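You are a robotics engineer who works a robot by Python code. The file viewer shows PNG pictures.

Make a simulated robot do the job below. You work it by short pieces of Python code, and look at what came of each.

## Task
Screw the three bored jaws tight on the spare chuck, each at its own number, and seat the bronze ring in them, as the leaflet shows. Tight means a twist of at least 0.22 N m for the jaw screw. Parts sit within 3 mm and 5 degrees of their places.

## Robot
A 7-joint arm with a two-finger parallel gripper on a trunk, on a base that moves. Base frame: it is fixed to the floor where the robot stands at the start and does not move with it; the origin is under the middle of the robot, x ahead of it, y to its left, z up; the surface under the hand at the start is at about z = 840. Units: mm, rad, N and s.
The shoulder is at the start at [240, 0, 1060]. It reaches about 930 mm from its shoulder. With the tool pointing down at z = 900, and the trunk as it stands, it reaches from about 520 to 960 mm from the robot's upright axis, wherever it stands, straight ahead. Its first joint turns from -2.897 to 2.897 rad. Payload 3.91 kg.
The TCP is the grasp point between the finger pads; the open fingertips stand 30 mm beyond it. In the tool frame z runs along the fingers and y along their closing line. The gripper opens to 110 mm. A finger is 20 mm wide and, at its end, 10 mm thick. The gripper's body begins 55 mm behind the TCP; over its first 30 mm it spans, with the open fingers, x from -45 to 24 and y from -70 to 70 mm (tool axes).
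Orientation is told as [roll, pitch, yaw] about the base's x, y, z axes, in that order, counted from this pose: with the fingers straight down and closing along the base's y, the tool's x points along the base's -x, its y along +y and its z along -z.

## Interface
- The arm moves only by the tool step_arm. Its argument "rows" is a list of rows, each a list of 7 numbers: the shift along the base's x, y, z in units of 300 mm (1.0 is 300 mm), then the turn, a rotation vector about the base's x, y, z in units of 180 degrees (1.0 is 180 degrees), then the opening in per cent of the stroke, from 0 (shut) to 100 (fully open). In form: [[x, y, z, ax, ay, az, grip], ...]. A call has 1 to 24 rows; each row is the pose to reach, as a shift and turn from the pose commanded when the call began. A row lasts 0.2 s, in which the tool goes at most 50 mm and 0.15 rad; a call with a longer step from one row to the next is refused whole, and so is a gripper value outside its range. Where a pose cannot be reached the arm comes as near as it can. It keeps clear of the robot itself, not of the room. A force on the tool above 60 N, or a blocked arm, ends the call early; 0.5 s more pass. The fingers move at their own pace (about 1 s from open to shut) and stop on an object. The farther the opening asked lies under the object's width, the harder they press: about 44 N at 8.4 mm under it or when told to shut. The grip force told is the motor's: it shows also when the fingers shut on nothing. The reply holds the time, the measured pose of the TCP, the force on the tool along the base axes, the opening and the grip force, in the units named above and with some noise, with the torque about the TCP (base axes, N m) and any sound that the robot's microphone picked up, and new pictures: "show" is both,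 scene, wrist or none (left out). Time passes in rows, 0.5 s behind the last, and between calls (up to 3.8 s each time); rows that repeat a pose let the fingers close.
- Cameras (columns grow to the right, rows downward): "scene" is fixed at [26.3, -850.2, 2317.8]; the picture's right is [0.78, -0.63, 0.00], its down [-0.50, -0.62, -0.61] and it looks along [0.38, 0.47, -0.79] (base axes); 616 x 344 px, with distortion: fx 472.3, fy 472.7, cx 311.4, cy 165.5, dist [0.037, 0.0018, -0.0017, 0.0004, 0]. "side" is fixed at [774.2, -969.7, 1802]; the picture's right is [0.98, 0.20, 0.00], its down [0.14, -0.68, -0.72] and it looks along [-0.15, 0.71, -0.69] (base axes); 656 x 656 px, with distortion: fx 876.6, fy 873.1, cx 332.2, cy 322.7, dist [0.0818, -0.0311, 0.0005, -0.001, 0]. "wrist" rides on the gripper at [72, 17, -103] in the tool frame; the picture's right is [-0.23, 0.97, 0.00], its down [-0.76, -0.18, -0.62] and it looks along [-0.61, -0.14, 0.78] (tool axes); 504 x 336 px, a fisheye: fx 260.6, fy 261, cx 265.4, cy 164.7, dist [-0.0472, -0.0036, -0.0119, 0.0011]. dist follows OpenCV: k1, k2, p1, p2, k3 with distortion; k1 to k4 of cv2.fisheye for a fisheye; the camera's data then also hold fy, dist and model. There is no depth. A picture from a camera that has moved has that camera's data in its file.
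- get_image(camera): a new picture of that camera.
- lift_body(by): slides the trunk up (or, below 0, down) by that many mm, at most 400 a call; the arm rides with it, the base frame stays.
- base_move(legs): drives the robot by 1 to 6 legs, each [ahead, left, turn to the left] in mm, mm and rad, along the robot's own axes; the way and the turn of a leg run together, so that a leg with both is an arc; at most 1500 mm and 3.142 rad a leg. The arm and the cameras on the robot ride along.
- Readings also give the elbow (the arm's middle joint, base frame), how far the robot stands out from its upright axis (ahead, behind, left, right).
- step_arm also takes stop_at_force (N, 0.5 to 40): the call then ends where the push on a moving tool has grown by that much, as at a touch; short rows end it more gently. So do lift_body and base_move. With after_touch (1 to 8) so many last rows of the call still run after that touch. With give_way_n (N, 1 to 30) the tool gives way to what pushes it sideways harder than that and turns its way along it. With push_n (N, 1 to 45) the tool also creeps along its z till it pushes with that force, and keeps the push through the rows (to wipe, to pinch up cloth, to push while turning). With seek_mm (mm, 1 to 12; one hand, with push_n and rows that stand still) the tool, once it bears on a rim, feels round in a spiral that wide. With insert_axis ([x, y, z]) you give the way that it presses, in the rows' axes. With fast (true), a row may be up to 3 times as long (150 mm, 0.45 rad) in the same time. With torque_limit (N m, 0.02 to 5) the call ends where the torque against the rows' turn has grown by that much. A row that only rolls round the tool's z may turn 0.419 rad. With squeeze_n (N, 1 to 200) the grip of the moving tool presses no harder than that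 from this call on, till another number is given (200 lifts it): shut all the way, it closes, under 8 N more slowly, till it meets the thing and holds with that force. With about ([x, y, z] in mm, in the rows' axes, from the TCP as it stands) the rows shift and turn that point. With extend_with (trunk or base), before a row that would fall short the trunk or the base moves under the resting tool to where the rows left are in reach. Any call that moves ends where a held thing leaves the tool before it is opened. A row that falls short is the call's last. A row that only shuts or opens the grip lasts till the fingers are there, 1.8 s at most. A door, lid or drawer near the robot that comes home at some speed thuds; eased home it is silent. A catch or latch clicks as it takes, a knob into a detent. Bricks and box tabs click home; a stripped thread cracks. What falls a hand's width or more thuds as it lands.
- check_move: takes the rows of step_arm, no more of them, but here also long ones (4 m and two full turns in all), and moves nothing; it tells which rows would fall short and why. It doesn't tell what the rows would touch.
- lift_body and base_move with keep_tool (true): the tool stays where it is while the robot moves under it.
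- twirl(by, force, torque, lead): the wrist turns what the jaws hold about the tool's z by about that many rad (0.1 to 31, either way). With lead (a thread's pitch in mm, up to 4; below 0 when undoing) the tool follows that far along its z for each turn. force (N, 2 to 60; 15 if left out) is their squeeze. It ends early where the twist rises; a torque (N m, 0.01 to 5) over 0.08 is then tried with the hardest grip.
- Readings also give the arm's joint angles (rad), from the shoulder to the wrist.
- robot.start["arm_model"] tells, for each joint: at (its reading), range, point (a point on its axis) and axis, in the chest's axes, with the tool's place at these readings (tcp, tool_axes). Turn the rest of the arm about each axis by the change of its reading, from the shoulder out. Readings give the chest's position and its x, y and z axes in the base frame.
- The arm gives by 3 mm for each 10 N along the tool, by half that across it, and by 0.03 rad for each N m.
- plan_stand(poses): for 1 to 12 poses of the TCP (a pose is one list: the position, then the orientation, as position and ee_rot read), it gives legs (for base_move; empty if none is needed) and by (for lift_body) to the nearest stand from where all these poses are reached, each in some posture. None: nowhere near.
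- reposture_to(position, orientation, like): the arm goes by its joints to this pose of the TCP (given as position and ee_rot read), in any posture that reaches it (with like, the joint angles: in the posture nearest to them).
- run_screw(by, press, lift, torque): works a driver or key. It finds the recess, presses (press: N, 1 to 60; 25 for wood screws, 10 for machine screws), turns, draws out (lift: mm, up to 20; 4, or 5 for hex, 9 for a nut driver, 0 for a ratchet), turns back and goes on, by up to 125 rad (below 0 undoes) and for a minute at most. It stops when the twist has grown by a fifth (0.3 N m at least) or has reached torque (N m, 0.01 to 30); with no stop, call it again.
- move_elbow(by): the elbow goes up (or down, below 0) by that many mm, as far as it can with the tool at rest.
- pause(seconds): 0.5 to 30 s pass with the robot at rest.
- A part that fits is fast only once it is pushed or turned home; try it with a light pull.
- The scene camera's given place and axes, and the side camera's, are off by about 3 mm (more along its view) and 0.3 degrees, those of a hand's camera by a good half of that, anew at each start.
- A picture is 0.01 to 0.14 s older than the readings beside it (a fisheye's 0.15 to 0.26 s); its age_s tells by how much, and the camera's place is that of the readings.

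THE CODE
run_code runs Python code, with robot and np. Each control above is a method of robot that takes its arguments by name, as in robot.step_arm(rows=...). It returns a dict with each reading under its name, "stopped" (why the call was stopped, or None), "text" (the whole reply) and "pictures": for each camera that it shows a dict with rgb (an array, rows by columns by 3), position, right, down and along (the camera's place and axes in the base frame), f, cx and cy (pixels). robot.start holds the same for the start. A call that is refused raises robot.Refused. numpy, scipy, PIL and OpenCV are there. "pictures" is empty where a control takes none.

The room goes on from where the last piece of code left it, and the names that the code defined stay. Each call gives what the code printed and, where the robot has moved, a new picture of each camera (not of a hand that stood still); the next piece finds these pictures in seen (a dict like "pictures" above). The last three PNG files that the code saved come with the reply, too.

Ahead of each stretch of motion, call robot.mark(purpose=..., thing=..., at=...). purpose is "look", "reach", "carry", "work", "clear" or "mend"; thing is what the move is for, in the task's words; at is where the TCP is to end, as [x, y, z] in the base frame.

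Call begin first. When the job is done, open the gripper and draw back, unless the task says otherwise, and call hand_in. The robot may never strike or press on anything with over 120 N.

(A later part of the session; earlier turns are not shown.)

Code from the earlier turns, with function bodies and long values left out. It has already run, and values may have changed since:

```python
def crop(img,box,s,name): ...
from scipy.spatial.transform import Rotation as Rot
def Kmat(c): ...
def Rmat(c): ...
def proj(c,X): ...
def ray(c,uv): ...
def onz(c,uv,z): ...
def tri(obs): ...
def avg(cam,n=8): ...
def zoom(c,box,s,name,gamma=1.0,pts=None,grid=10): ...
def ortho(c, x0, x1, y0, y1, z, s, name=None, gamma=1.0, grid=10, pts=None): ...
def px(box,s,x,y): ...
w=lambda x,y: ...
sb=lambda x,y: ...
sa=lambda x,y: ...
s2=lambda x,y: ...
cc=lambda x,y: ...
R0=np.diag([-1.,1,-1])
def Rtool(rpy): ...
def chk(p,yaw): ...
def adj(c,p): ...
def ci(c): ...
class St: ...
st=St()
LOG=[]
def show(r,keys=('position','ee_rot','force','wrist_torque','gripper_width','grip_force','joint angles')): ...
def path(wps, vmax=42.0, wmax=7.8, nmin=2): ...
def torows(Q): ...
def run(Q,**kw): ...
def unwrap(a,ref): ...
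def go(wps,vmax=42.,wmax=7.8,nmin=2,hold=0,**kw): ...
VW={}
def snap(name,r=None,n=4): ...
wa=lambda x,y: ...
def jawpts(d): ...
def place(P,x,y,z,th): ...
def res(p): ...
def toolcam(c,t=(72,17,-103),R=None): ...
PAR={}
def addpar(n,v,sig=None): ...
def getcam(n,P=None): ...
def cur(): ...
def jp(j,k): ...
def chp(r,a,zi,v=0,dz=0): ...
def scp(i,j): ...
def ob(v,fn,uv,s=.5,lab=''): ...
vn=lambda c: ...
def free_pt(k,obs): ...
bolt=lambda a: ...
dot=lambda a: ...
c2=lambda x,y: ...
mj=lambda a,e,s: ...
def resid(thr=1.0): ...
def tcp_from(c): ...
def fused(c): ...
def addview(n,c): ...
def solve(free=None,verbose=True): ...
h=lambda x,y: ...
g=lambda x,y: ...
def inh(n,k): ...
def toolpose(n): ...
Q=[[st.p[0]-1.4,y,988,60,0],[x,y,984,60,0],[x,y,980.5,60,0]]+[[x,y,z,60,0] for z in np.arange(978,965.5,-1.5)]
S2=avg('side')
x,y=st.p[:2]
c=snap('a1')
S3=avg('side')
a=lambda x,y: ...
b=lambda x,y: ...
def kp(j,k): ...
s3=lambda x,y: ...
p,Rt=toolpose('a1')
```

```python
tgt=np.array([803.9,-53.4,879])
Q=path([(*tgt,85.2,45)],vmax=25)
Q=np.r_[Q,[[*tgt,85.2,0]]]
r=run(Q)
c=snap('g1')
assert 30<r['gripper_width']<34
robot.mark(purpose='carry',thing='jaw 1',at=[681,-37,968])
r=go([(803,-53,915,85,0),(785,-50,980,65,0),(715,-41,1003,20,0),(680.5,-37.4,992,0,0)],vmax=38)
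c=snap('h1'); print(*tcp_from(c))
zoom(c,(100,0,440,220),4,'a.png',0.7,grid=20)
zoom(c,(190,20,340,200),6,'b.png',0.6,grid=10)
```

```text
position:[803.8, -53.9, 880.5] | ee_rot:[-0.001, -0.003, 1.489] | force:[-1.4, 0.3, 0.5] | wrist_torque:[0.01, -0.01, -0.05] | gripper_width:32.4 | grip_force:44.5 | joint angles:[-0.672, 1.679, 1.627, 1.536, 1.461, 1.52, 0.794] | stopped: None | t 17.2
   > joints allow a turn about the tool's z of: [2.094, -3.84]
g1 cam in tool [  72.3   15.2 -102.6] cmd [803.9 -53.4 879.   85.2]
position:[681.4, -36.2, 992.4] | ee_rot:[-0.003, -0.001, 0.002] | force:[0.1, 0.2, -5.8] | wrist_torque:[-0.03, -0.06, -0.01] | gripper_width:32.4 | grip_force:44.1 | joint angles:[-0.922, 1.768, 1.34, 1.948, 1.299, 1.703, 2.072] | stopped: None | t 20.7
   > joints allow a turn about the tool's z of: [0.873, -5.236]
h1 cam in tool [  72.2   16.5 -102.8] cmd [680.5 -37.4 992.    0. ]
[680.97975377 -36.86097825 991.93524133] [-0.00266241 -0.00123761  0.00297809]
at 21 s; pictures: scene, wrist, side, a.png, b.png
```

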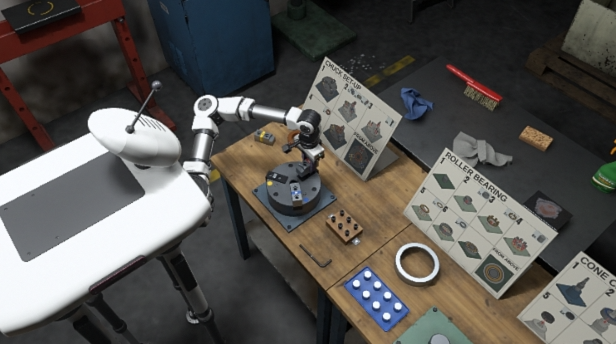

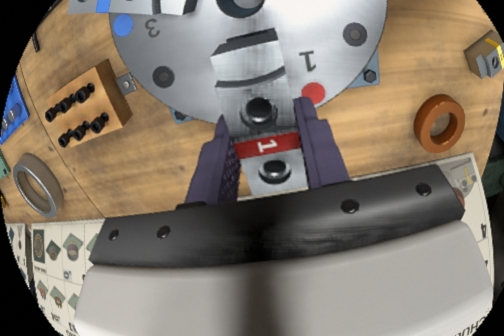

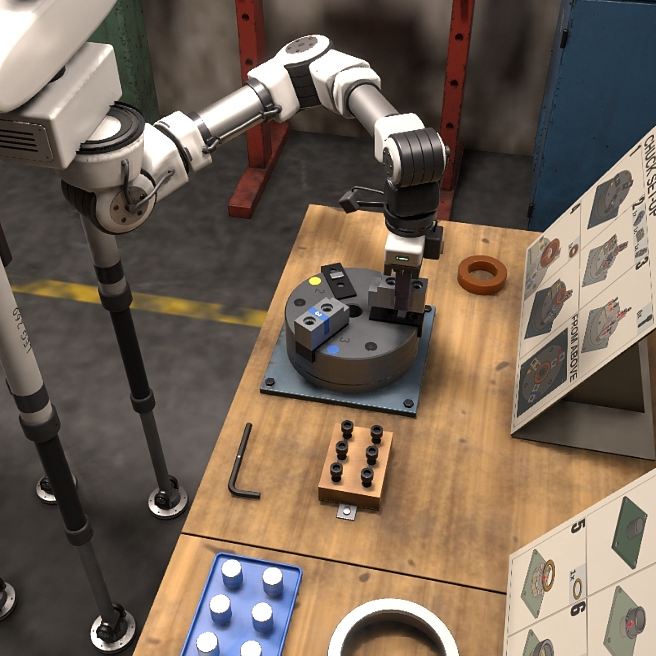

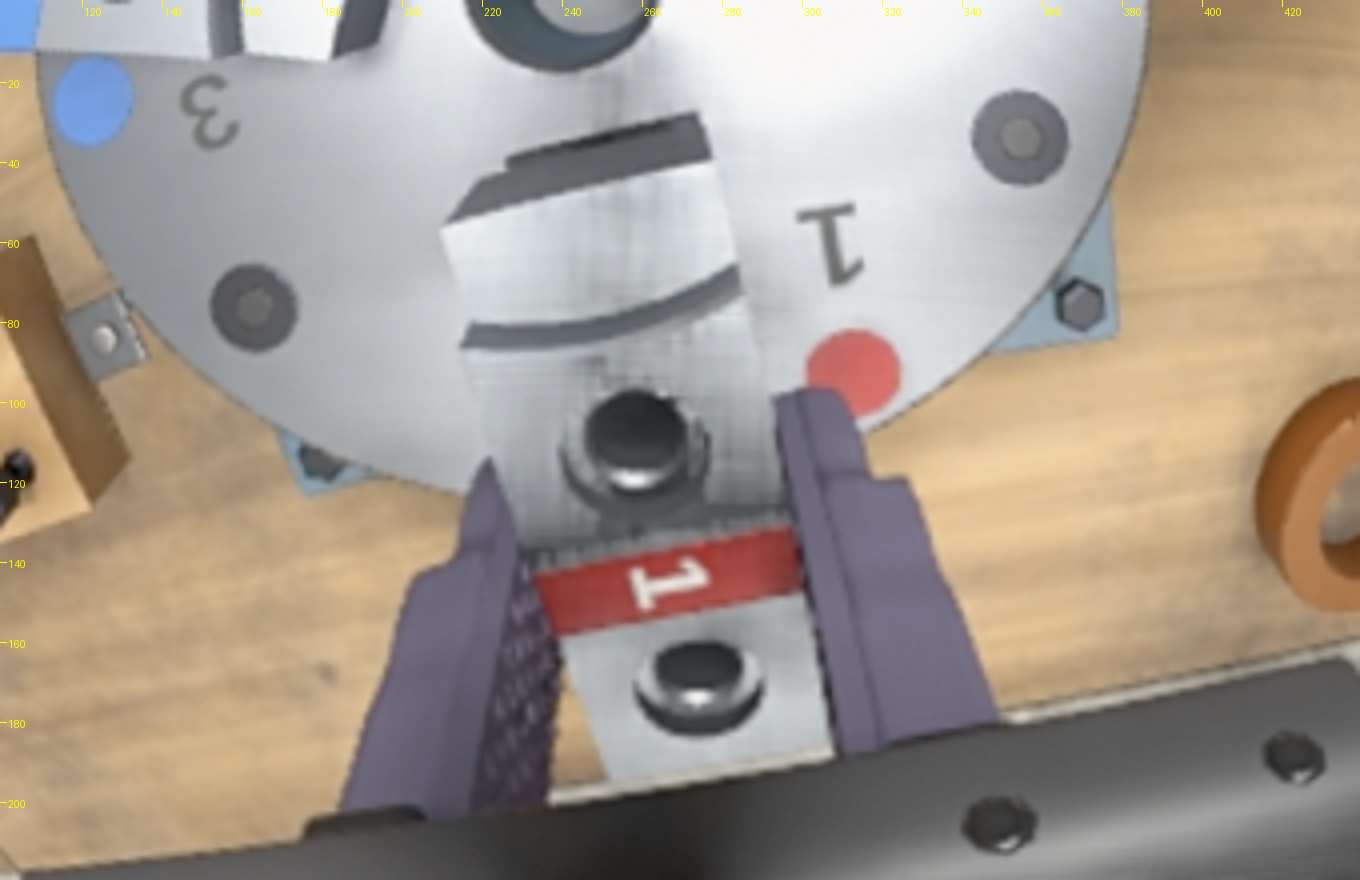

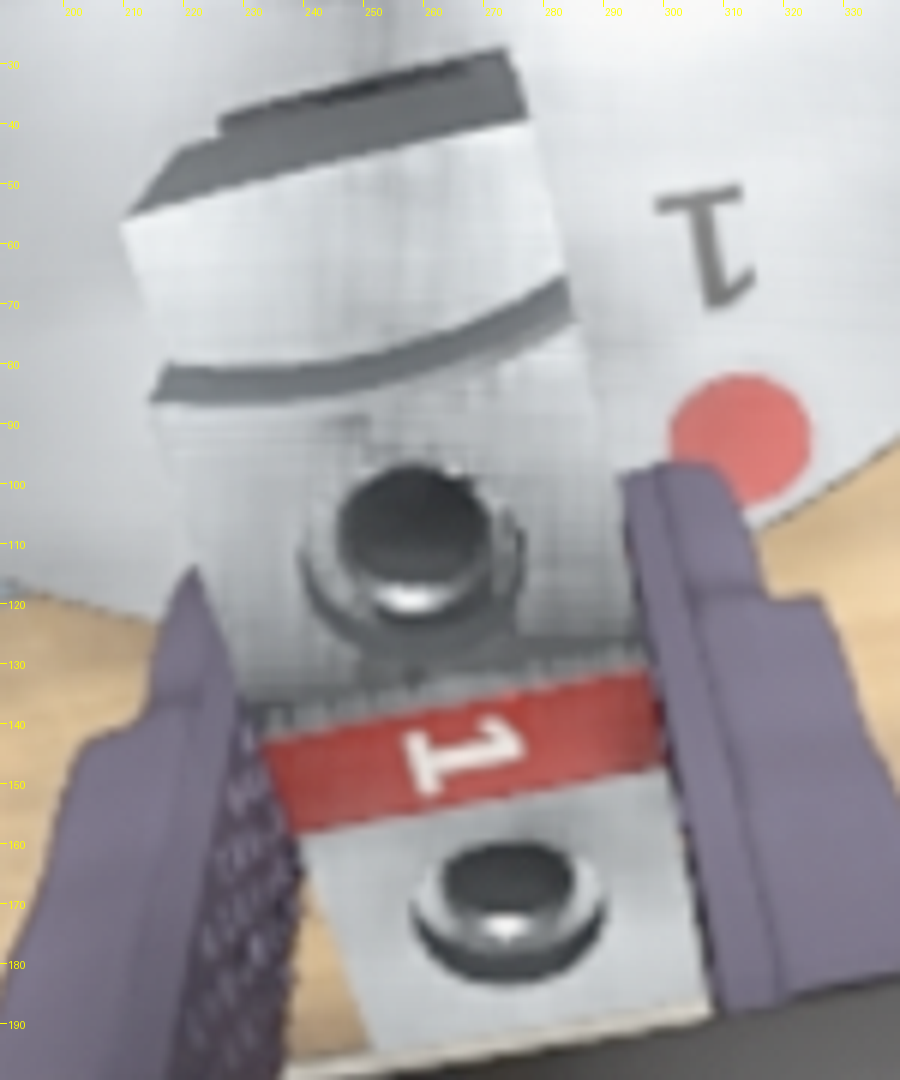

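```python
addview('h1',VW['h1'])
a=lambda x,y:px((100,0),4,x,y); b=lambda x,y:px((190,20),6,x,y)
ob('h1',bolt(60),a(1020,137),.3,'b'); ob('h1',bolt(300),a(253,307),.3,'b'); ob('h1',dot(240),a(93,100),.3,'d'); ob('h1',dot(0),a(853,372),.4,'d')
free_pt('hexBR',[('h1',a(1079,305)),('side',sb(1033,407))])
for s,p in[(-1,(217,117)),(1,(505,46))]: ob('h1',lambda P,s=s:chp(P['md'][0],0,3,s*P['md'][2])(P),b(*p),.5,'m')
addpar('H1',[0,0,43,0,180,0],[10,.3,10,1,.5,.3])
for k,p in {'Pi-':(120,220),'Pi+':(530,121),'Bi-':(180,149),'Ti-':(148,404),'Ti+':(578,320),'Si-':(261,744),'Si+':(655,666),'So-':(293,836),'So+':(667,768)}.items(): ob('tool',inh('H1',k),b(*p),.5,'h1'+k)
PAR['scr'][1]=np.array([658,-263,0,888,20,36.]); PAR['scr'][2]=np.array([50,50,5,50,.05,.05])
PAR['cd'][1]=np.array([80,87,22.5]); PAR['cd'][2]=np.array([.1,5,5])
o=solve(); resid()
def offset(view,H,ang):
    p,Rt=toolpose(view); print('tool',p.round(2),Rot.from_matrix(Rt@R0).as_euler('xyz',degrees=True).round(2))
    P=cur(); jb=p+Rt@inh(H,lambda P:[0,0,0])(P)[0]; key=chp(72.6,ang,4)(P)[0]; print('jaw bottom',jb.round(2),'key',key.round(2),'corr',(key-jb).round(2))
    ju=Rt@(inh(H,lambda P:[1,0,0])(P)[0]-inh(H,lambda P:[0,0,0])(P)[0]); print('jaw dir',np.degrees(np.arctan2(ju[1],ju[0]))%360,'want',(ang+P['ch'][2])%360,'slope',ju[2])
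    return key-jb
d=offset('h1','H1',0); offset('h3','H3',240)
```

```text
he [-1.201   0.6854  1.2834  0.0025 -0.0011 -0.0009] +- [0.3202 0.5044 1.0101 0.0021 0.0019 0.0016]
side [ 1.6732  0.8813 -1.7511  0.0001  0.0019 -0.002 ] +- [2.2472 2.2543 2.0652 0.0017 0.0018 0.0018]
scene [ 0.1977 -0.0961  0.2283  0.0003 -0.0038  0.0024] +- [2.8329 2.7937 3.4041 0.0017 0.0017 0.0026]
tab [835.02] +- [1.23]
jd [32.42 37.87 32.31 48.36 34.97  9.83  5.12] +- [0.15 0.4  0.19 0.23 0.23 0.37 0.08]
J3 [ 788.46 -301.83  153.88] +- [0.57 0.52 0.24]
J1 [804.26 -53.37  85.13] +- [0.56 0.63 0.23]
J2 [681.57 262.17 118.7 ] +- [0.92 1.43 0.52]
ch [608.63 -37.52  -0.19 921.38 925.33] +- [0.5  0.45 0.12 1.06 1.09]
scr [ 658.11 -263.1    -0.21  888.2    20.01   36.  ] +- [0.52 0.52 0.29 1.13 0.05 0.05]
fin [ 9.22 33.31 29.96] +- [0.28 0.35 0.49]
cd [80.07 86.82 22.55] +- [0.1  0.2  0.12]
md [ 27.31 104.98  16.18] +- [0.23 0.26 0.13]
H3g [-0.08 -0.03 42.3  -0.04  0.18  0.07] +- [0.57 0.21 1.2  0.25 0.25 0.23]
H3 [-0.52 -0.14 43.53  0.04  0.32  0.31] +- [0.61 0.23 1.23 0.47 0.26 0.29]
K3 [571.35 -99.78 240.37] +- [0.53 0.7  0.41]
H1 [ -1.07   0.01  41.93   0.61 180.2   -0.03] +- [0.58 0.21 1.16 0.5  0.21 0.24]
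rms 0.69
tool h3Bo- [[ 1.2 -0.3]]
a1 Ti- [[-0.  -1.2]]
tool h1Ti- [[-0.1  2. ]]
tool h1Si+ [[-1.1 -0.1]]
tool [681.49 -36.88 991.9 ] [-0.16 -0.09  0.07]
jaw bottom [682.62 -36.98 949.97] key [681.23 -37.76 925.33] corr [ -1.4   -0.78 -24.64]
jaw dir 359.86748072523096 want 359.8086073015987 slope 0.012219379455571564
tool [ 573.99 -100.95  992.35] [ 0.1  -0.08 60.07]
jaw bottom [ 574.34 -100.47  948.82] key [ 572.12 -100.27  925.33] corr [ -2.22   0.2  -23.49]
jaw dir 239.7475963487663 want 239.80860730159876 slope -0.0008137898770859646
at 21 s; pictures: none, as the robot has not moved
```

```python
x,y=st.p[0]-1.2,st.p[1]-0.7
Q=[[x+.4,y+.2,988,0,0],[x,y,984,-.1,0],[x,y,980.5,-.1,0]]+[[x,y,z,-.1,0] for z in np.arange(978,965.5,-1.5)]
r=run(Q,stop_at_force=9)
c=snap('s1'); print(*tcp_from(c))
zoom(c,(190,20,340,200),6,'a.png',0.6,grid=10)
S2=avg('side'); zoom(S2,(350,265,440,350),10,'b.png',0.5)
```

```text
position:[680.6, -38.1, 968.9] | ee_rot:[-0.001, -0.003, 0.002] | force:[5.1, -0.1, 2.3] | wrist_torque:[0.14, 0.14, -0.04] | gripper_width:32.4 | grip_force:44.2 | joint angles:[-0.922, 1.74, 1.381, 1.97, 1.34, 1.674, 2.061] | stopped: None | t 23.3
   > joints allow a turn about the tool's z of: [0.873, -5.236]
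s1 cam in tool [  71.2   16.6 -104.4] cmd [679.3 -38.1 966.   -0.1]
[681.19430723 -38.53733432 970.031042  ] [-0.00000882 -0.00321279  0.00365758]
at 23 s; pictures: scene, wrist, side, a.png, b.png
```

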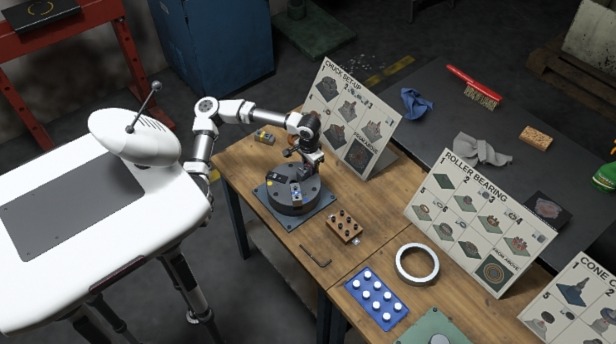

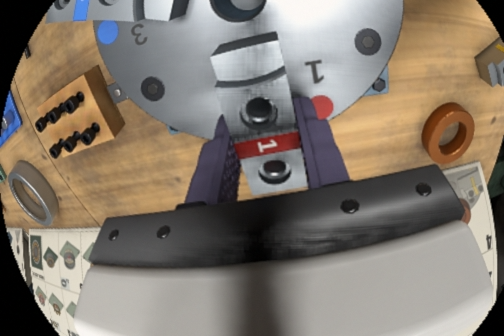

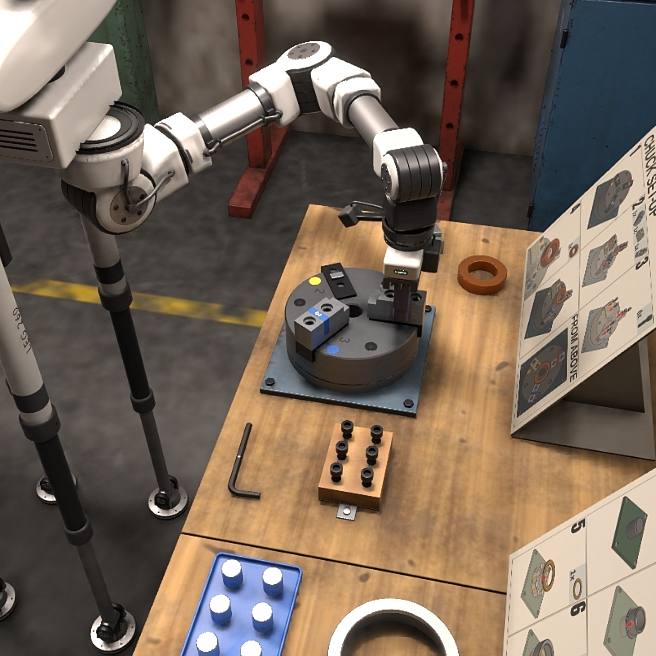

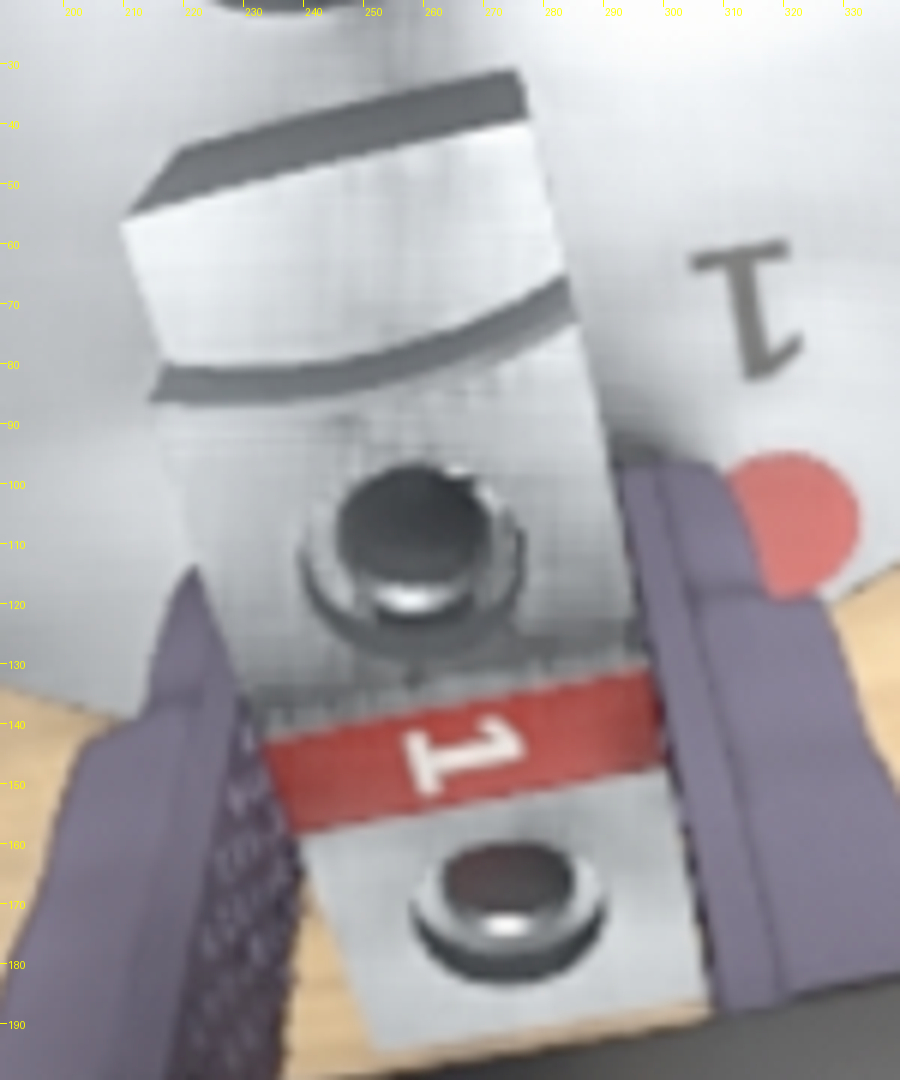

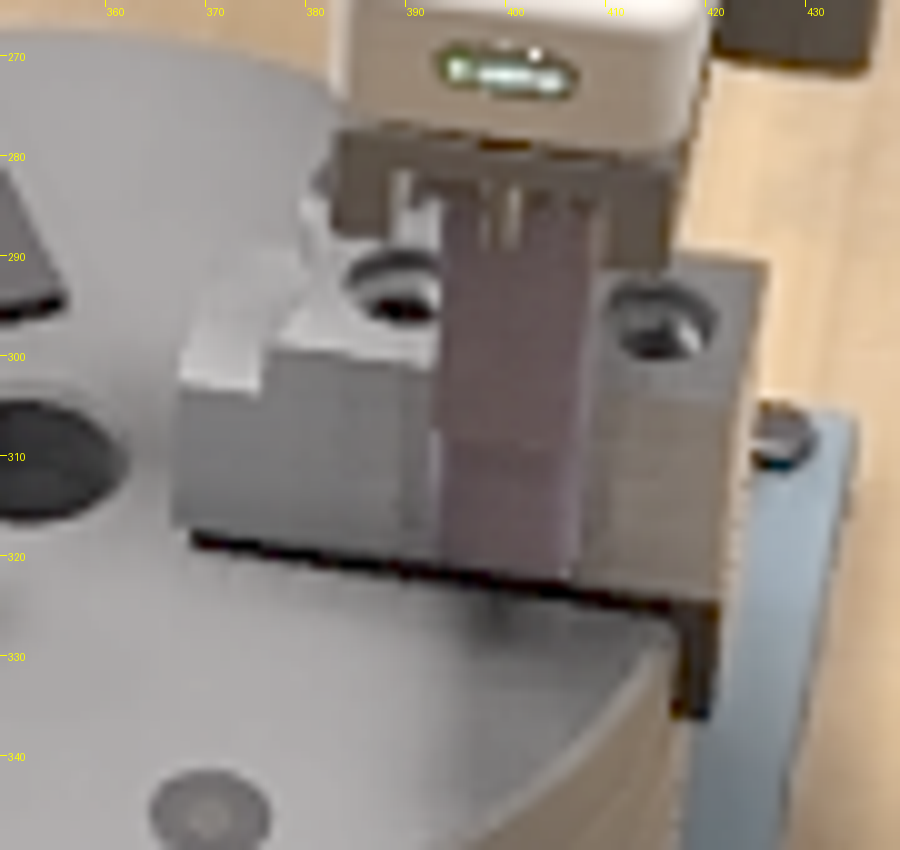

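```python
robot.mark(purpose='clear',thing='jaw 1',at=[680,-38,1010])
x,y=st.p[0]+.6,st.p[1]
r=run([[x,y,967.5,-.1,0],[x,y,967.5,-.1,48]])
robot.mark(purpose='reach',thing='jaw 2',at=[681,262,879])
r=go([(x,y,1003,0,50),(681,40,1025,30,50),(681,215,990,100,50),(681,262,935,118.7,50)],vmax=38)
c=snap('a2'); print(*tcp_from(c))
zoom(c,(190,10,360,160),7,'a.png',0.8,grid=10)
S3=avg('side'); zoom(S3,(350,265,440,350),10,'c.png',0.6)
```

```text
position:[680.2, -38.3, 968.2] | ee_rot:[0.001, -0.003, 0.002] | force:[0.0, -0.3, 0.5] | wrist_torque:[0.01, 0.02, -0.01] | gripper_width:52.9 | grip_force:0.1 | joint angles:[-0.923, 1.74, 1.382, 1.974, 1.34, 1.674, 2.061] | stopped: None | t 24.2
   > joints allow a turn about the tool's z of: [0.873, -5.236]
position:[681.7, 261.7, 935.6] | ee_rot:[-0.004, 0.002, 2.072] | force:[-0.3, 0.7, -1.1] | wrist_torque:[-0.02, -0.01, 0.02] | gripper_width:55.1 | grip_force:0.0 | joint angles:[-1.421, 1.806, 1.566, 1.737, 1.34, 1.532, 0.756] | stopped: None | t 28.5
   > joints allow a turn about the tool's z of: [2.269, -2.269]
a2 cam in tool [  70.8   16.8 -103.6] cmd [681.  262.  935.  118.7]
[681.56643612 262.73913526 935.96764415] [-0.00300478  0.00118378  2.07180518]
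at 28 s; pictures: scene, wrist, side, a.png, c.png
```

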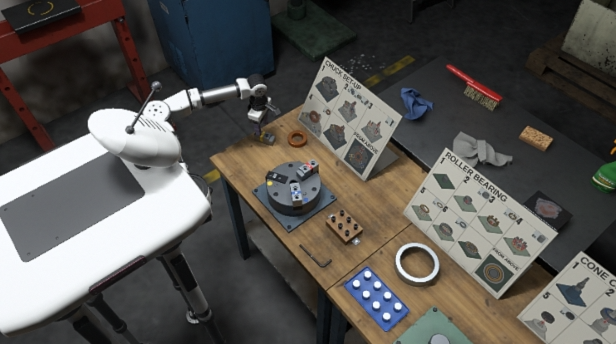

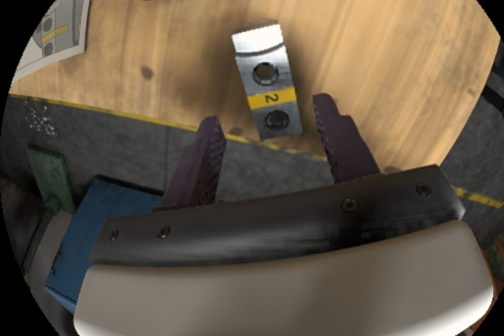

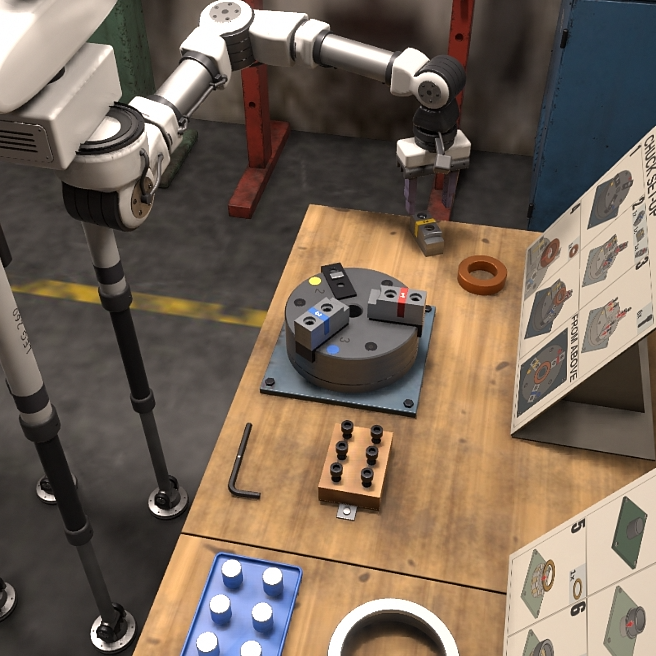

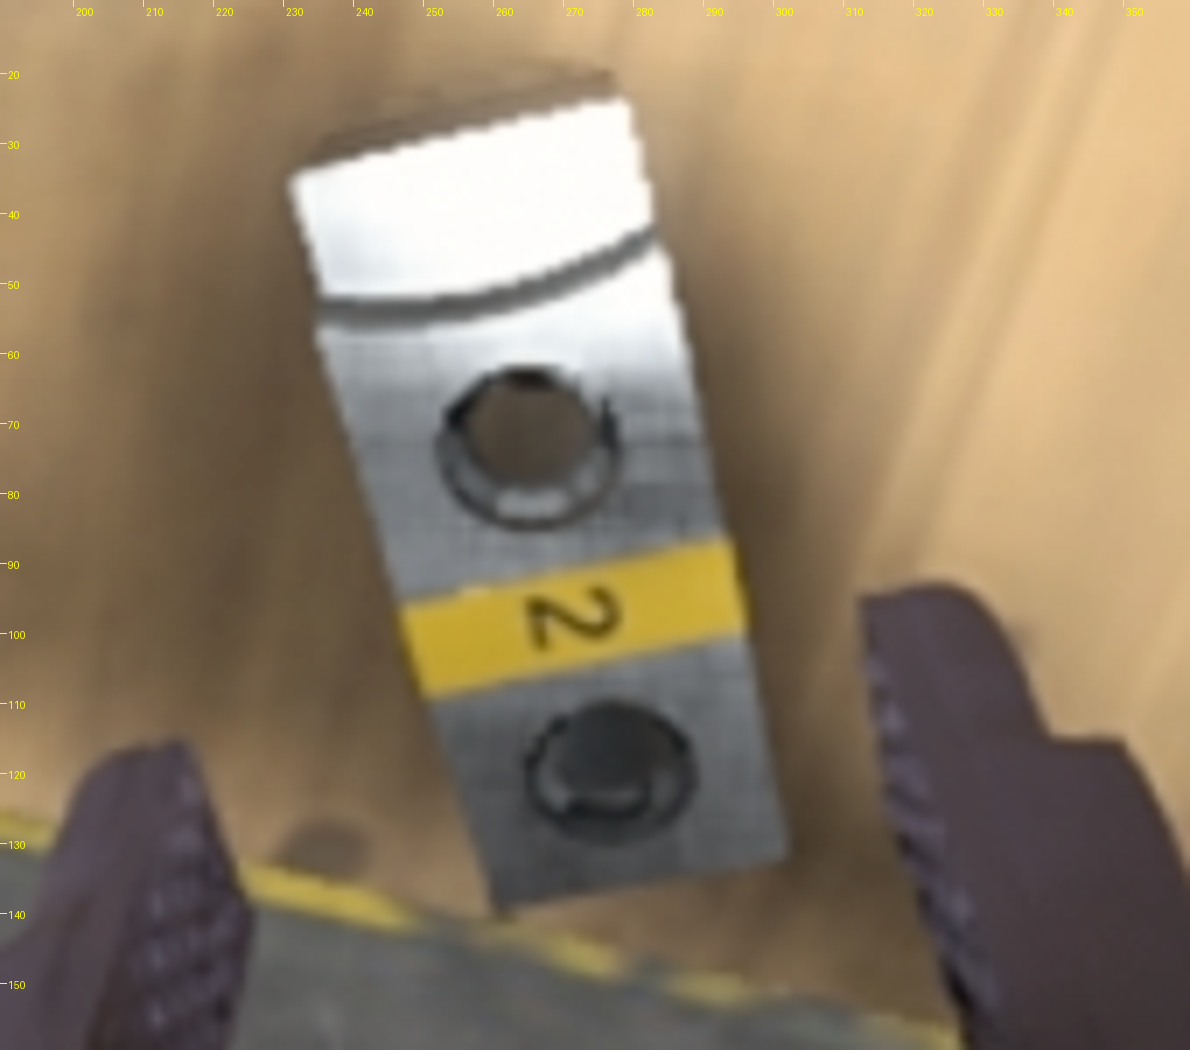

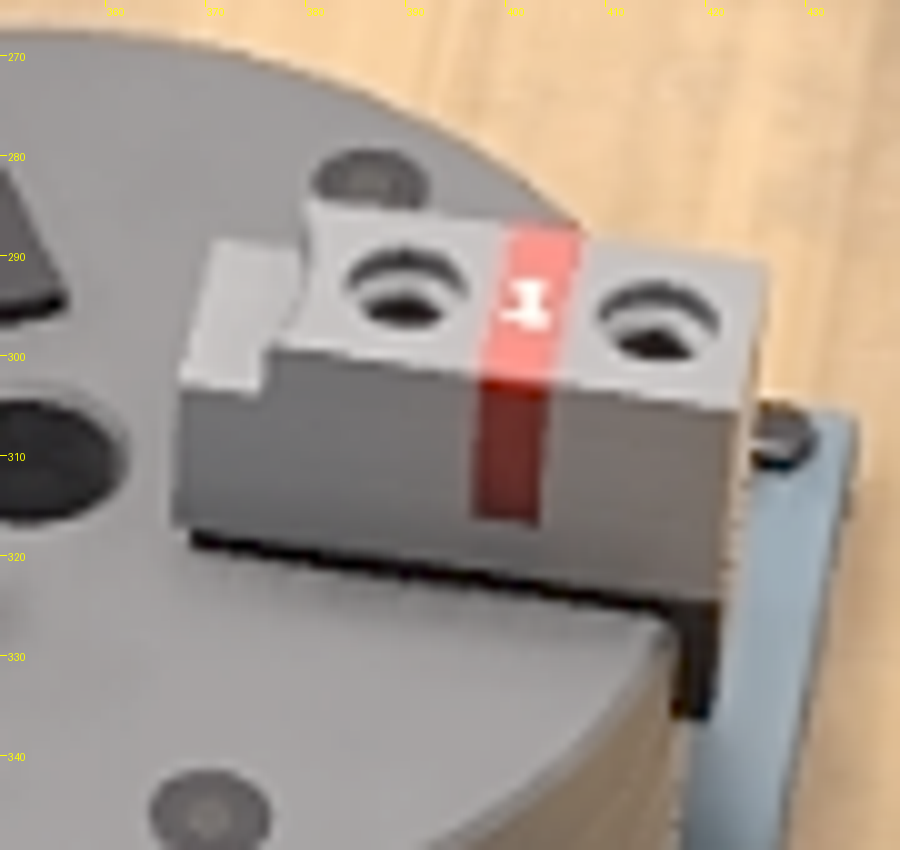

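```python
addview('a2',VW['a2'])
a=lambda x,y:px((190,10),7,x,y)
for k,p in {'Pi-':(290,176),'Pi+':(627,98),'Ti-':(315,335),'Ti+':(667,252),'Si-':(398,607),'Si+':(732,539),'So-':(427,699),'So+':(749,632),'To-':(496,912),'To+':(791,855)}.items(): ob('a2',jp('J2',k),a(*p),.5,k)
addpar('K1',[681.5,-37.8,0])
s3=lambda x,y:px((350,265),10,x,y)
for k,p in {'To-':(737,410),'To+':(767,264),'So-':(554,384),'Si-':(477,374),'So+':(583,229),'Si+':(507,221),'Ti-':(265,347),'Ti+':(307,200),'Pi+':(212,237),'Pi-':(179,386),'Bo-':(721,600),'Bi-':(172,525)}.items(): ob('side',kp('K1',k),s3(*p),.4,k)
addview('s1',VW['s1']); addview('s3',VW['s3'])
zoom(VW['s1'],(90,0,420,160),4,'a.png',0.7,grid=20); zoom(VW['s3'],(110,60,440,200),4,'b.png',0.7,grid=20)
o=solve(); resid()
p,Rt=toolpose('a2'); print(p,Rot.from_matrix(Rt@R0).as_euler('xyz',degrees=True))
```

```text
he [-1.258   0.5898  1.0666  0.0027 -0.0012  0.0001] +- [0.3165 0.5017 0.9274 0.0021 0.0018 0.0016]
side [ 1.6398  0.8475 -1.593   0.      0.0022 -0.0002] +- [2.1972 2.1038 1.9272 0.0015 0.0017 0.0017]
scene [ 0.1317 -0.0774  0.1487  0.0003 -0.0036  0.0034] +- [2.8284 2.7937 3.3354 0.0017 0.0017 0.0026]
tab [835.65] +- [1.17]
jd [32.48 37.89 32.21 48.39 34.88  9.91  5.15] +- [0.13 0.34 0.16 0.2  0.19 0.32 0.07]
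J3 [ 788.33 -301.76  153.97] +- [0.58 0.5  0.23]
J1 [803.84 -53.39  85.21] +- [0.58 0.51 0.22]
J2 [680.33 261.92 119.07] +- [0.82 0.8  0.23]
ch [608.18 -37.66  -0.11 921.65 925.59] +- [0.47 0.43 0.11 1.01 1.04]
scr [ 657.97 -263.09   -0.13  888.44   20.01   36.  ] +- [0.52 0.5  0.29 1.13 0.05 0.05]
fin [ 9.24 33.37 30.06] +- [0.27 0.33 0.49]
cd [80.06 86.79 22.55] +- [0.1  0.2  0.12]
md [ 27.31 104.94  16.18] +- [0.23 0.25 0.13]
H3g [ 0.19 -0.03 42.14 -0.05  0.11  0.07] +- [0.55 0.21 1.16 0.25 0.25 0.23]
H3 [-0.26 -0.14 43.36 -0.    0.27  0.29] +- [0.59 0.22 1.2  0.47 0.27 0.29]
K3 [ 570.92 -100.06  240.46] +- [0.51 0.67 0.42]
H1 [ -0.96  -0.01  41.9    0.68 180.12  -0.03] +- [0.56 0.21 1.12 0.49 0.21 0.24]
K1 [680.8  -37.     0.46] +- [0.55 0.66 0.42]
rms 0.71
side Ti- [[ 0.3 -1. ]]
tool h3Bo- [[ 1.3 -0.3]]
a1 Ti- [[-0.1 -1. ]]
tool h1Ti- [[-0.1  2.1]]
tool h1Si+ [[-1.1 -0.2]]
[683.5539857  262.43241638 935.31021621] [ -0.25027109   0.1142851  118.68138879]
at 28 s; pictures: a.png, b.png
```

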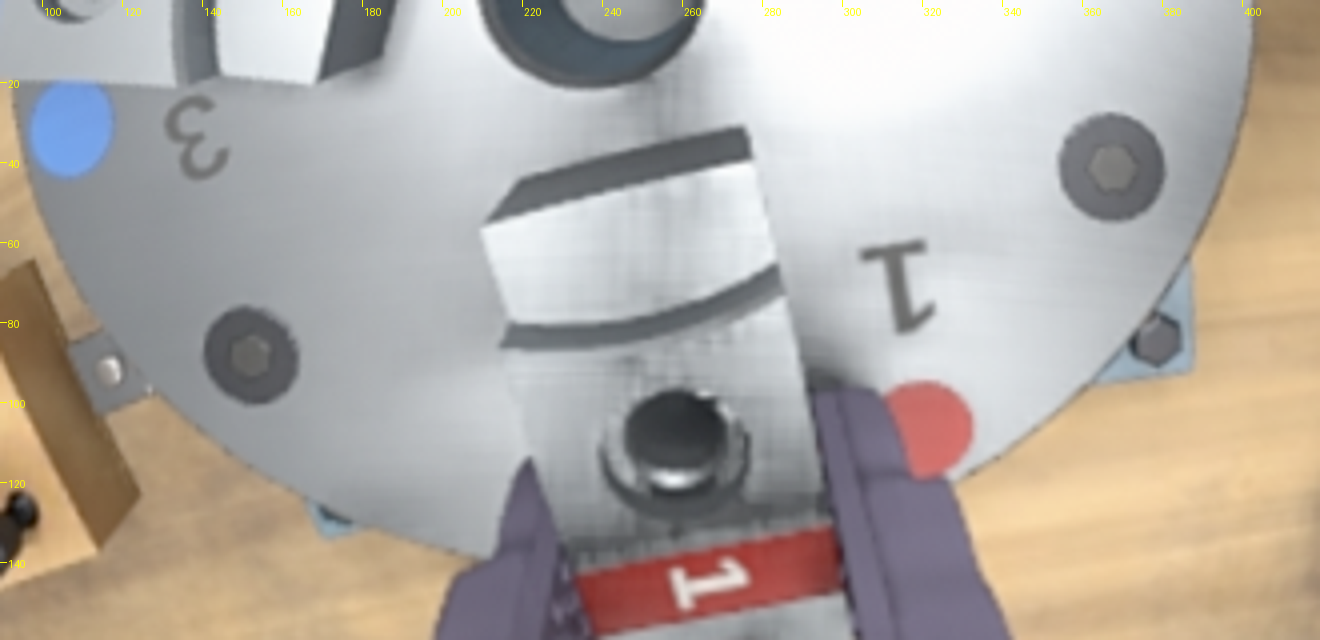

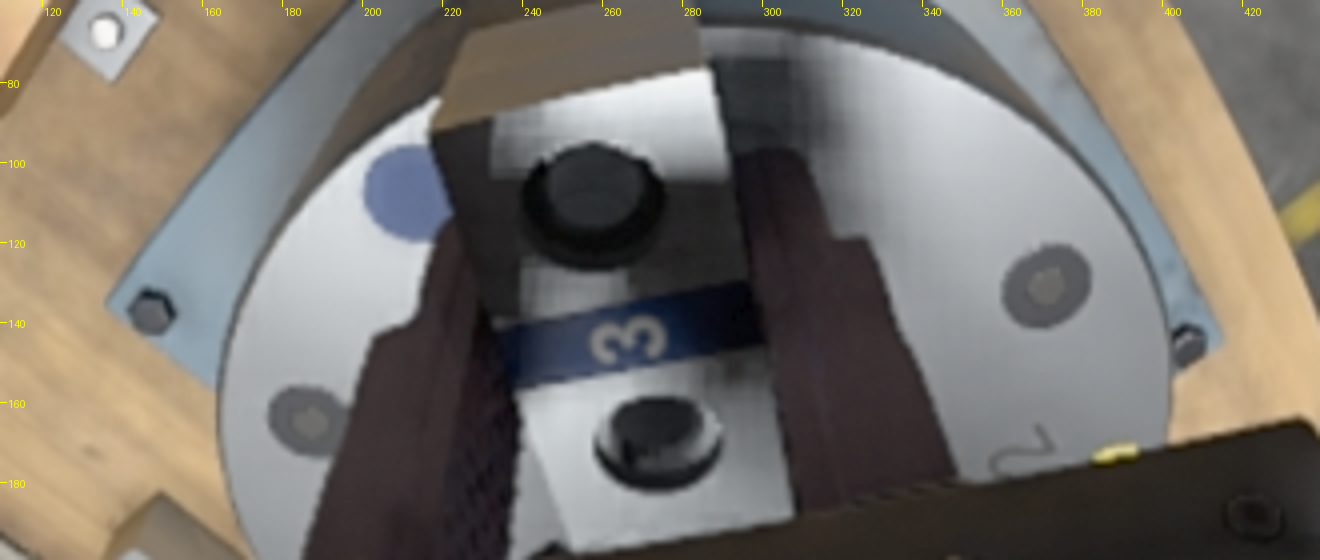

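```python
a=lambda x,y:px((90,0),4,x,y); b=lambda x,y:px((110,60),4,x,y)
ob('s1',bolt(60),a(1112,167),.3,'b'); ob('s1',bolt(300),a(251,355),.3,'b'); ob('s1',dot(240),a(71,127),.4,'d'); ob('s1',dot(0),a(924,429),.5,'d'); ob('s1',lambda P:P['pt_hexBR'],a(1156,339),.5,'h')
ob('s3',bolt(180),b(1046,286),.3,'b'); ob('s3',bolt(300),b(308,422),.4,'b'); ob('s3',dot(240),b(414,193),.5,'d'); ob('s3',lambda P:P['pt_hexFR'],b(151,312),.5,'h')
tgt=np.array([678.0,261.5,879])
Q=path([(*tgt,119.1,45)],vmax=25)
Q=np.r_[Q,[[*tgt,119.1,0]]]
r=run(Q)
c=snap('g2')
assert 30<r['gripper_width']<34
robot.mark(purpose='carry',thing='jaw 2',at=[572,25,968])
r=go([(677,259,915,119.1,0),(655,205,985,119.3,0),(595,75,1003,119.7,0),(571.3,25.3,992,119.9,0)],vmax=38)
c=snap('h2'); print(*tcp_from(c))
zoom(c,(100,0,440,220),4,'a.png',0.7,grid=20)
zoom(c,(190,20,340,200),6,'b.png',0.6,grid=10)
```

```text
position:[680.4, 260.4, 879.1] | ee_rot:[-0.003, 0.002, 2.08] | force:[1.0, 0.6, 1.0] | wrist_torque:[0.0, 0.05, 0.06] | gripper_width:31.6 | grip_force:44.6 | joint angles:[-1.421, 1.742, 1.648, 1.772, 1.421, 1.459, 0.726] | stopped: None | t 30.4
   > joints allow a turn about the tool's z of: [2.269, -3.665]
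g2 cam in tool [  71.1   17.8 -103.4] cmd [678.  261.5 879.  119.1]
position:[571.2, 24.7, 993.5] | ee_rot:[-0.004, -0.003, 2.093] | force:[-0.2, -0.2, -5.4] | wrist_torque:[0.0, 0.01, 0.01] | gripper_width:32.1 | grip_force:44.1 | joint angles:[-1.311, 1.902, 1.274, 2.297, 1.131, 1.566, 0.017] | stopped: None | t 33.1
   > joints allow a turn about the tool's z of: [3.142, -0.698]
h2 cam in tool [  72.2   16.9 -101.5] cmd [571.3  25.3 992.  119.9]
[571.49483814  24.58807744 991.85163294] [-0.00178403 -0.00584164  2.09293742]
at 33 s; pictures: scene, wrist, side, a.png, b.png
```

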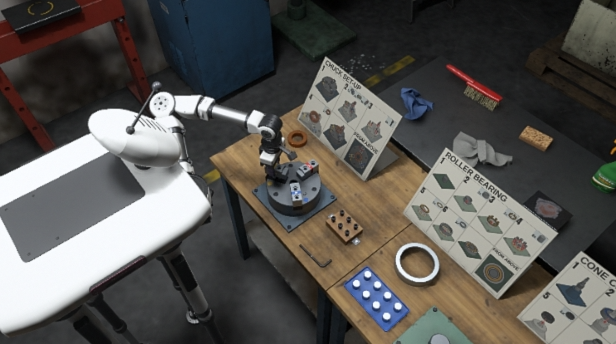

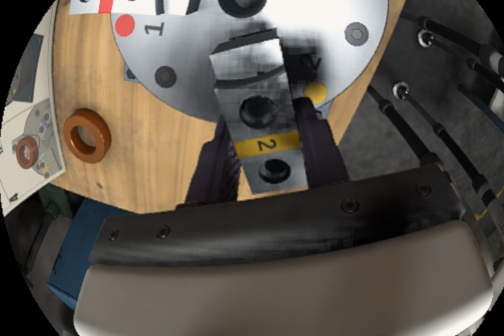

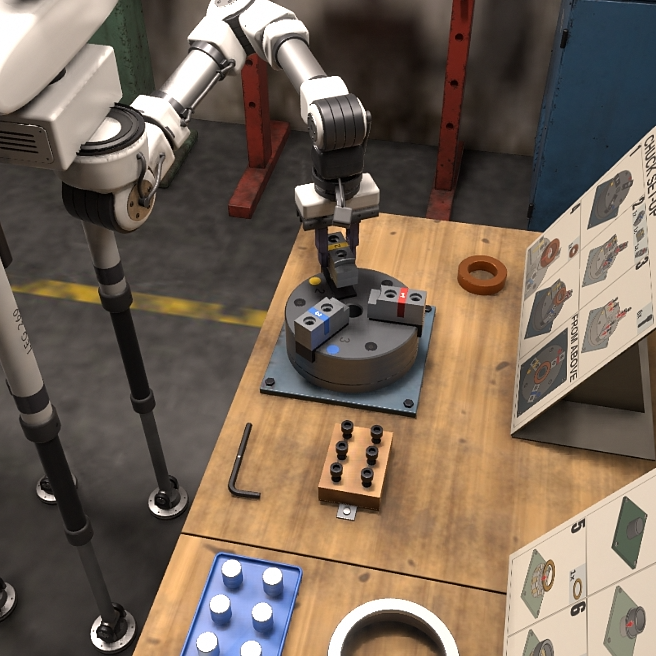

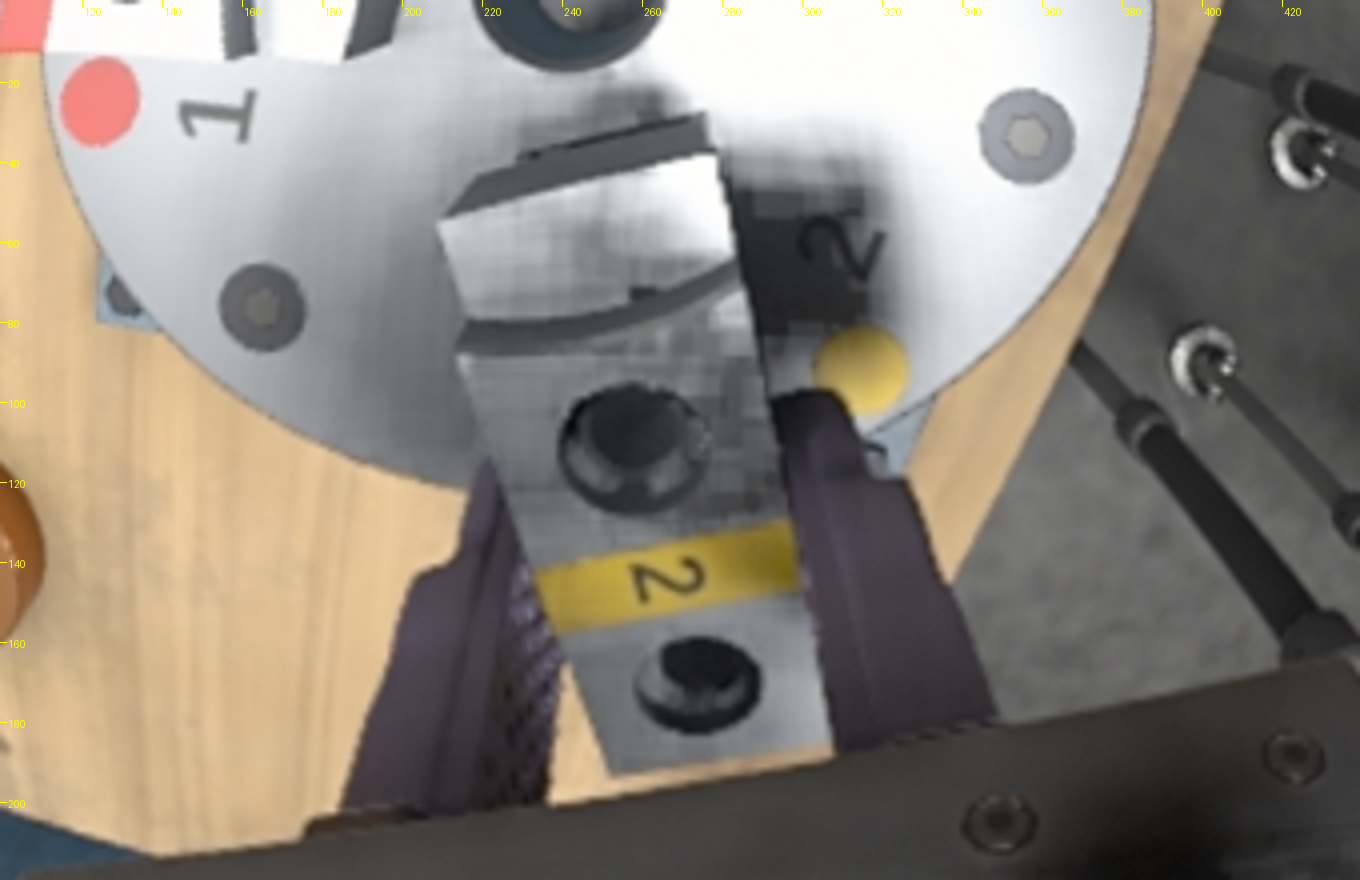

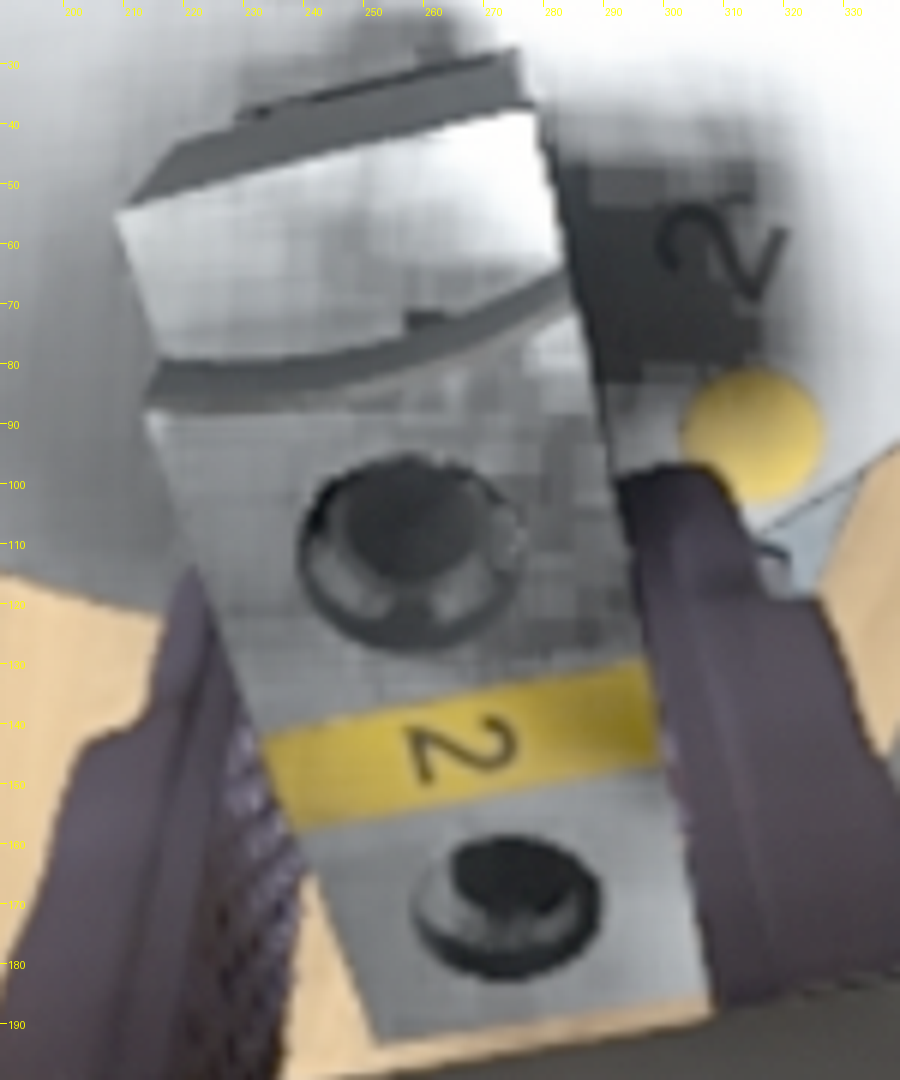

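```python
addview('h2',VW['h2'])
a=lambda x,y:px((100,0),4,x,y); b=lambda x,y:px((190,20),6,x,y)
ob('h2',bolt(180),a(1027,136),.3,'b'); ob('h2',bolt(60),a(262,307),.3,'b'); ob('h2',dot(0),a(100,101),.3,'d'); ob('h2',dot(120),a(861,370),.4,'d')
for s,p in[(-1,(235,112)),(1,(518,47))]: ob('h2',lambda P,s=s:chp(P['md'][0],120,3,s*P['md'][2])(P),b(*p),.5,'m')
addpar('H2',[0,0,43,0,180,0],[10,.3,10,1,.5,.3])
for k,p in {'Pi-':(116,211),'Pi+':(533,110),'Bi-':(180,143),'Si-':(261,738),'Si+':(645,659),'So-':(293,832),'So+':(662,763),'To-':(379,1047)}.items(): ob('tool',inh('H2',k),b(*p),.5,'h2'+k)
o=solve(); resid()
d=offset('h2','H2',120); offset('h1','H1',0); offset('s1','H1',0); offset('h3','H3',240); offset('s3','H3',240)
print(LOG[-1]['text'])
```

```text
he [-1.3398  0.6417  0.3729  0.0034 -0.0013  0.0013] +- [0.2882 0.4896 0.744  0.002  0.0017 0.0014]
side [ 3.5681  0.642  -1.5002 -0.0001  0.0042  0.0003] +- [2.3195 1.9762 1.8771 0.0015 0.0018 0.0016]
scene [ 0.281  -0.1258  0.2473  0.0004 -0.0033  0.0045] +- [2.8294 2.7947 3.3076 0.0017 0.0017 0.0026]
tab [836.42] +- [1.02]
jd [32.42 37.82 32.16 48.43 34.9   9.92  5.13] +- [0.12 0.33 0.16 0.19 0.19 0.31 0.07]
J3 [ 788.02 -301.7   154.03] +- [0.52 0.48 0.23]
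J1 [803.13 -53.44  85.27] +- [0.45 0.49 0.22]
J2 [679.18 261.41 119.13] +- [0.55 0.68 0.23]
ch [607.6  -38.03  -0.04 922.35 926.3 ] +- [0.29 0.3  0.1  0.84 0.88]
scr [ 657.71 -263.2    -0.04  889.12   20.01   36.  ] +- [0.44 0.43 0.29 0.97 0.05 0.05]
fin [ 9.29 33.52 30.03] +- [0.27 0.3  0.48]
cd [80.04 86.71 22.62] +- [0.09 0.15 0.09]
md [ 27.34 104.86  16.12] +- [0.18 0.24 0.12]
H3g [ 0.63 -0.03 41.27 -0.05  0.06  0.1 ] +- [0.46 0.2  1.05 0.25 0.24 0.23]
H3 [ 0.18 -0.14 42.46 -0.03  0.22  0.32] +- [0.51 0.22 1.09 0.46 0.26 0.29]
K3 [ 570.49 -100.38  240.54] +- [0.39 0.59 0.41]
H1 [ -0.64  -0.03  41.18   0.69 180.06  -0.01] +- [0.47 0.2  1.   0.48 0.2  0.23]
K1 [680.25 -37.27   0.5 ] +- [0.4  0.59 0.42]
H2 [  0.18   0.04  41.35   0.23 180.03  -0.08] +- [0.48 0.2  0.99 0.46 0.2  0.25]
rms 0.7
side Ti- [[ 0.3 -1. ]]
tool h3Bo- [[ 1.3 -0.3]]
a1 Ti- [[-0.  -1.1]]
tool h1Ti- [[-0.1  2.1]]
tool h1Si+ [[-1.1 -0.1]]
tool [571.76  25.31 992.49] [ -0.19  -0.28 119.86]
jaw bottom [571.83  25.37 951.15] key [571.35  24.87 926.3 ] corr [ -0.48  -0.5  -24.84]
jaw dir 119.83307926182285 want 119.95989517248245 slope 0.008806426976816766
tool [681.05 -37.04 991.91] [-0.17 -0.06  0.09]
jaw bottom [681.73 -37.19 950.73] key [680.2  -38.08 926.3 ] corr [ -1.53  -0.88 -24.43]
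jaw dir 0.030268435875514827 want 359.95989517248245 slope 0.013133446173815105
tool [680.61 -38.27 968.55] [-0.04 -0.18  0.09]
jaw bottom [681.38 -38.33 927.37] key [680.2  -38.08 926.3 ] corr [-1.18  0.25 -1.07]
jaw dir 0.028988067478913176 want 359.95989517248245 slope 0.015291074814646354
tool [ 573.43 -100.9   992.27] [ 0.14 -0.07 60.1 ]
jaw bottom [ 573.4  -101.04  949.8 ] key [ 571.26 -100.87  926.3 ] corr [ -2.14   0.16 -23.5 ]
jaw dir 239.88374966862216 want 239.95989517248245 slope -0.0016123263921860214
tool [ 571.08 -100.12  968.28] [ 0.01  0.16 60.09]
jaw bottom [ 571.05 -100.44  925.82] key [ 571.26 -100.87  926.3 ] corr [ 0.21 -0.43  0.49]
jaw dir 239.87427847049202 want 239.95989517248245 slope 0.0022847571734813834
clock: 33.1
position: [571.2, 24.7, 993.5]
ee_rot: [-0.004, -0.003, 2.093]
force: [-0.2, -0.2, -5.4]
wrist_torque: [0.0, 0.01, 0.01]
gripper_width: 32.1
grip_force: 44.1
joint angles: [-1.311, 1.902, 1.274, 2.297, 1.131, 1.566, 0.017]
elbow: [357.9, 316.6, 1184.8]
joints allow a turn about the tool's z of: [3.142, -0.698]
trunk travel left (down, up): [-575.0, 107.0]
robot x, y, heading: [0.6, 1.2, -0.001]
stands out: [632.0, 340.0, 389.0, 340.0]
chest position: [141.5, 0.3, 1057.8]
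chest axes: [[1.0, 0.0, -0.0002], [0.0, 1.0, 0.0], [0.0002, 0.0, 1.0]]
at 33 s; pictures: none, as the robot has not moved
```

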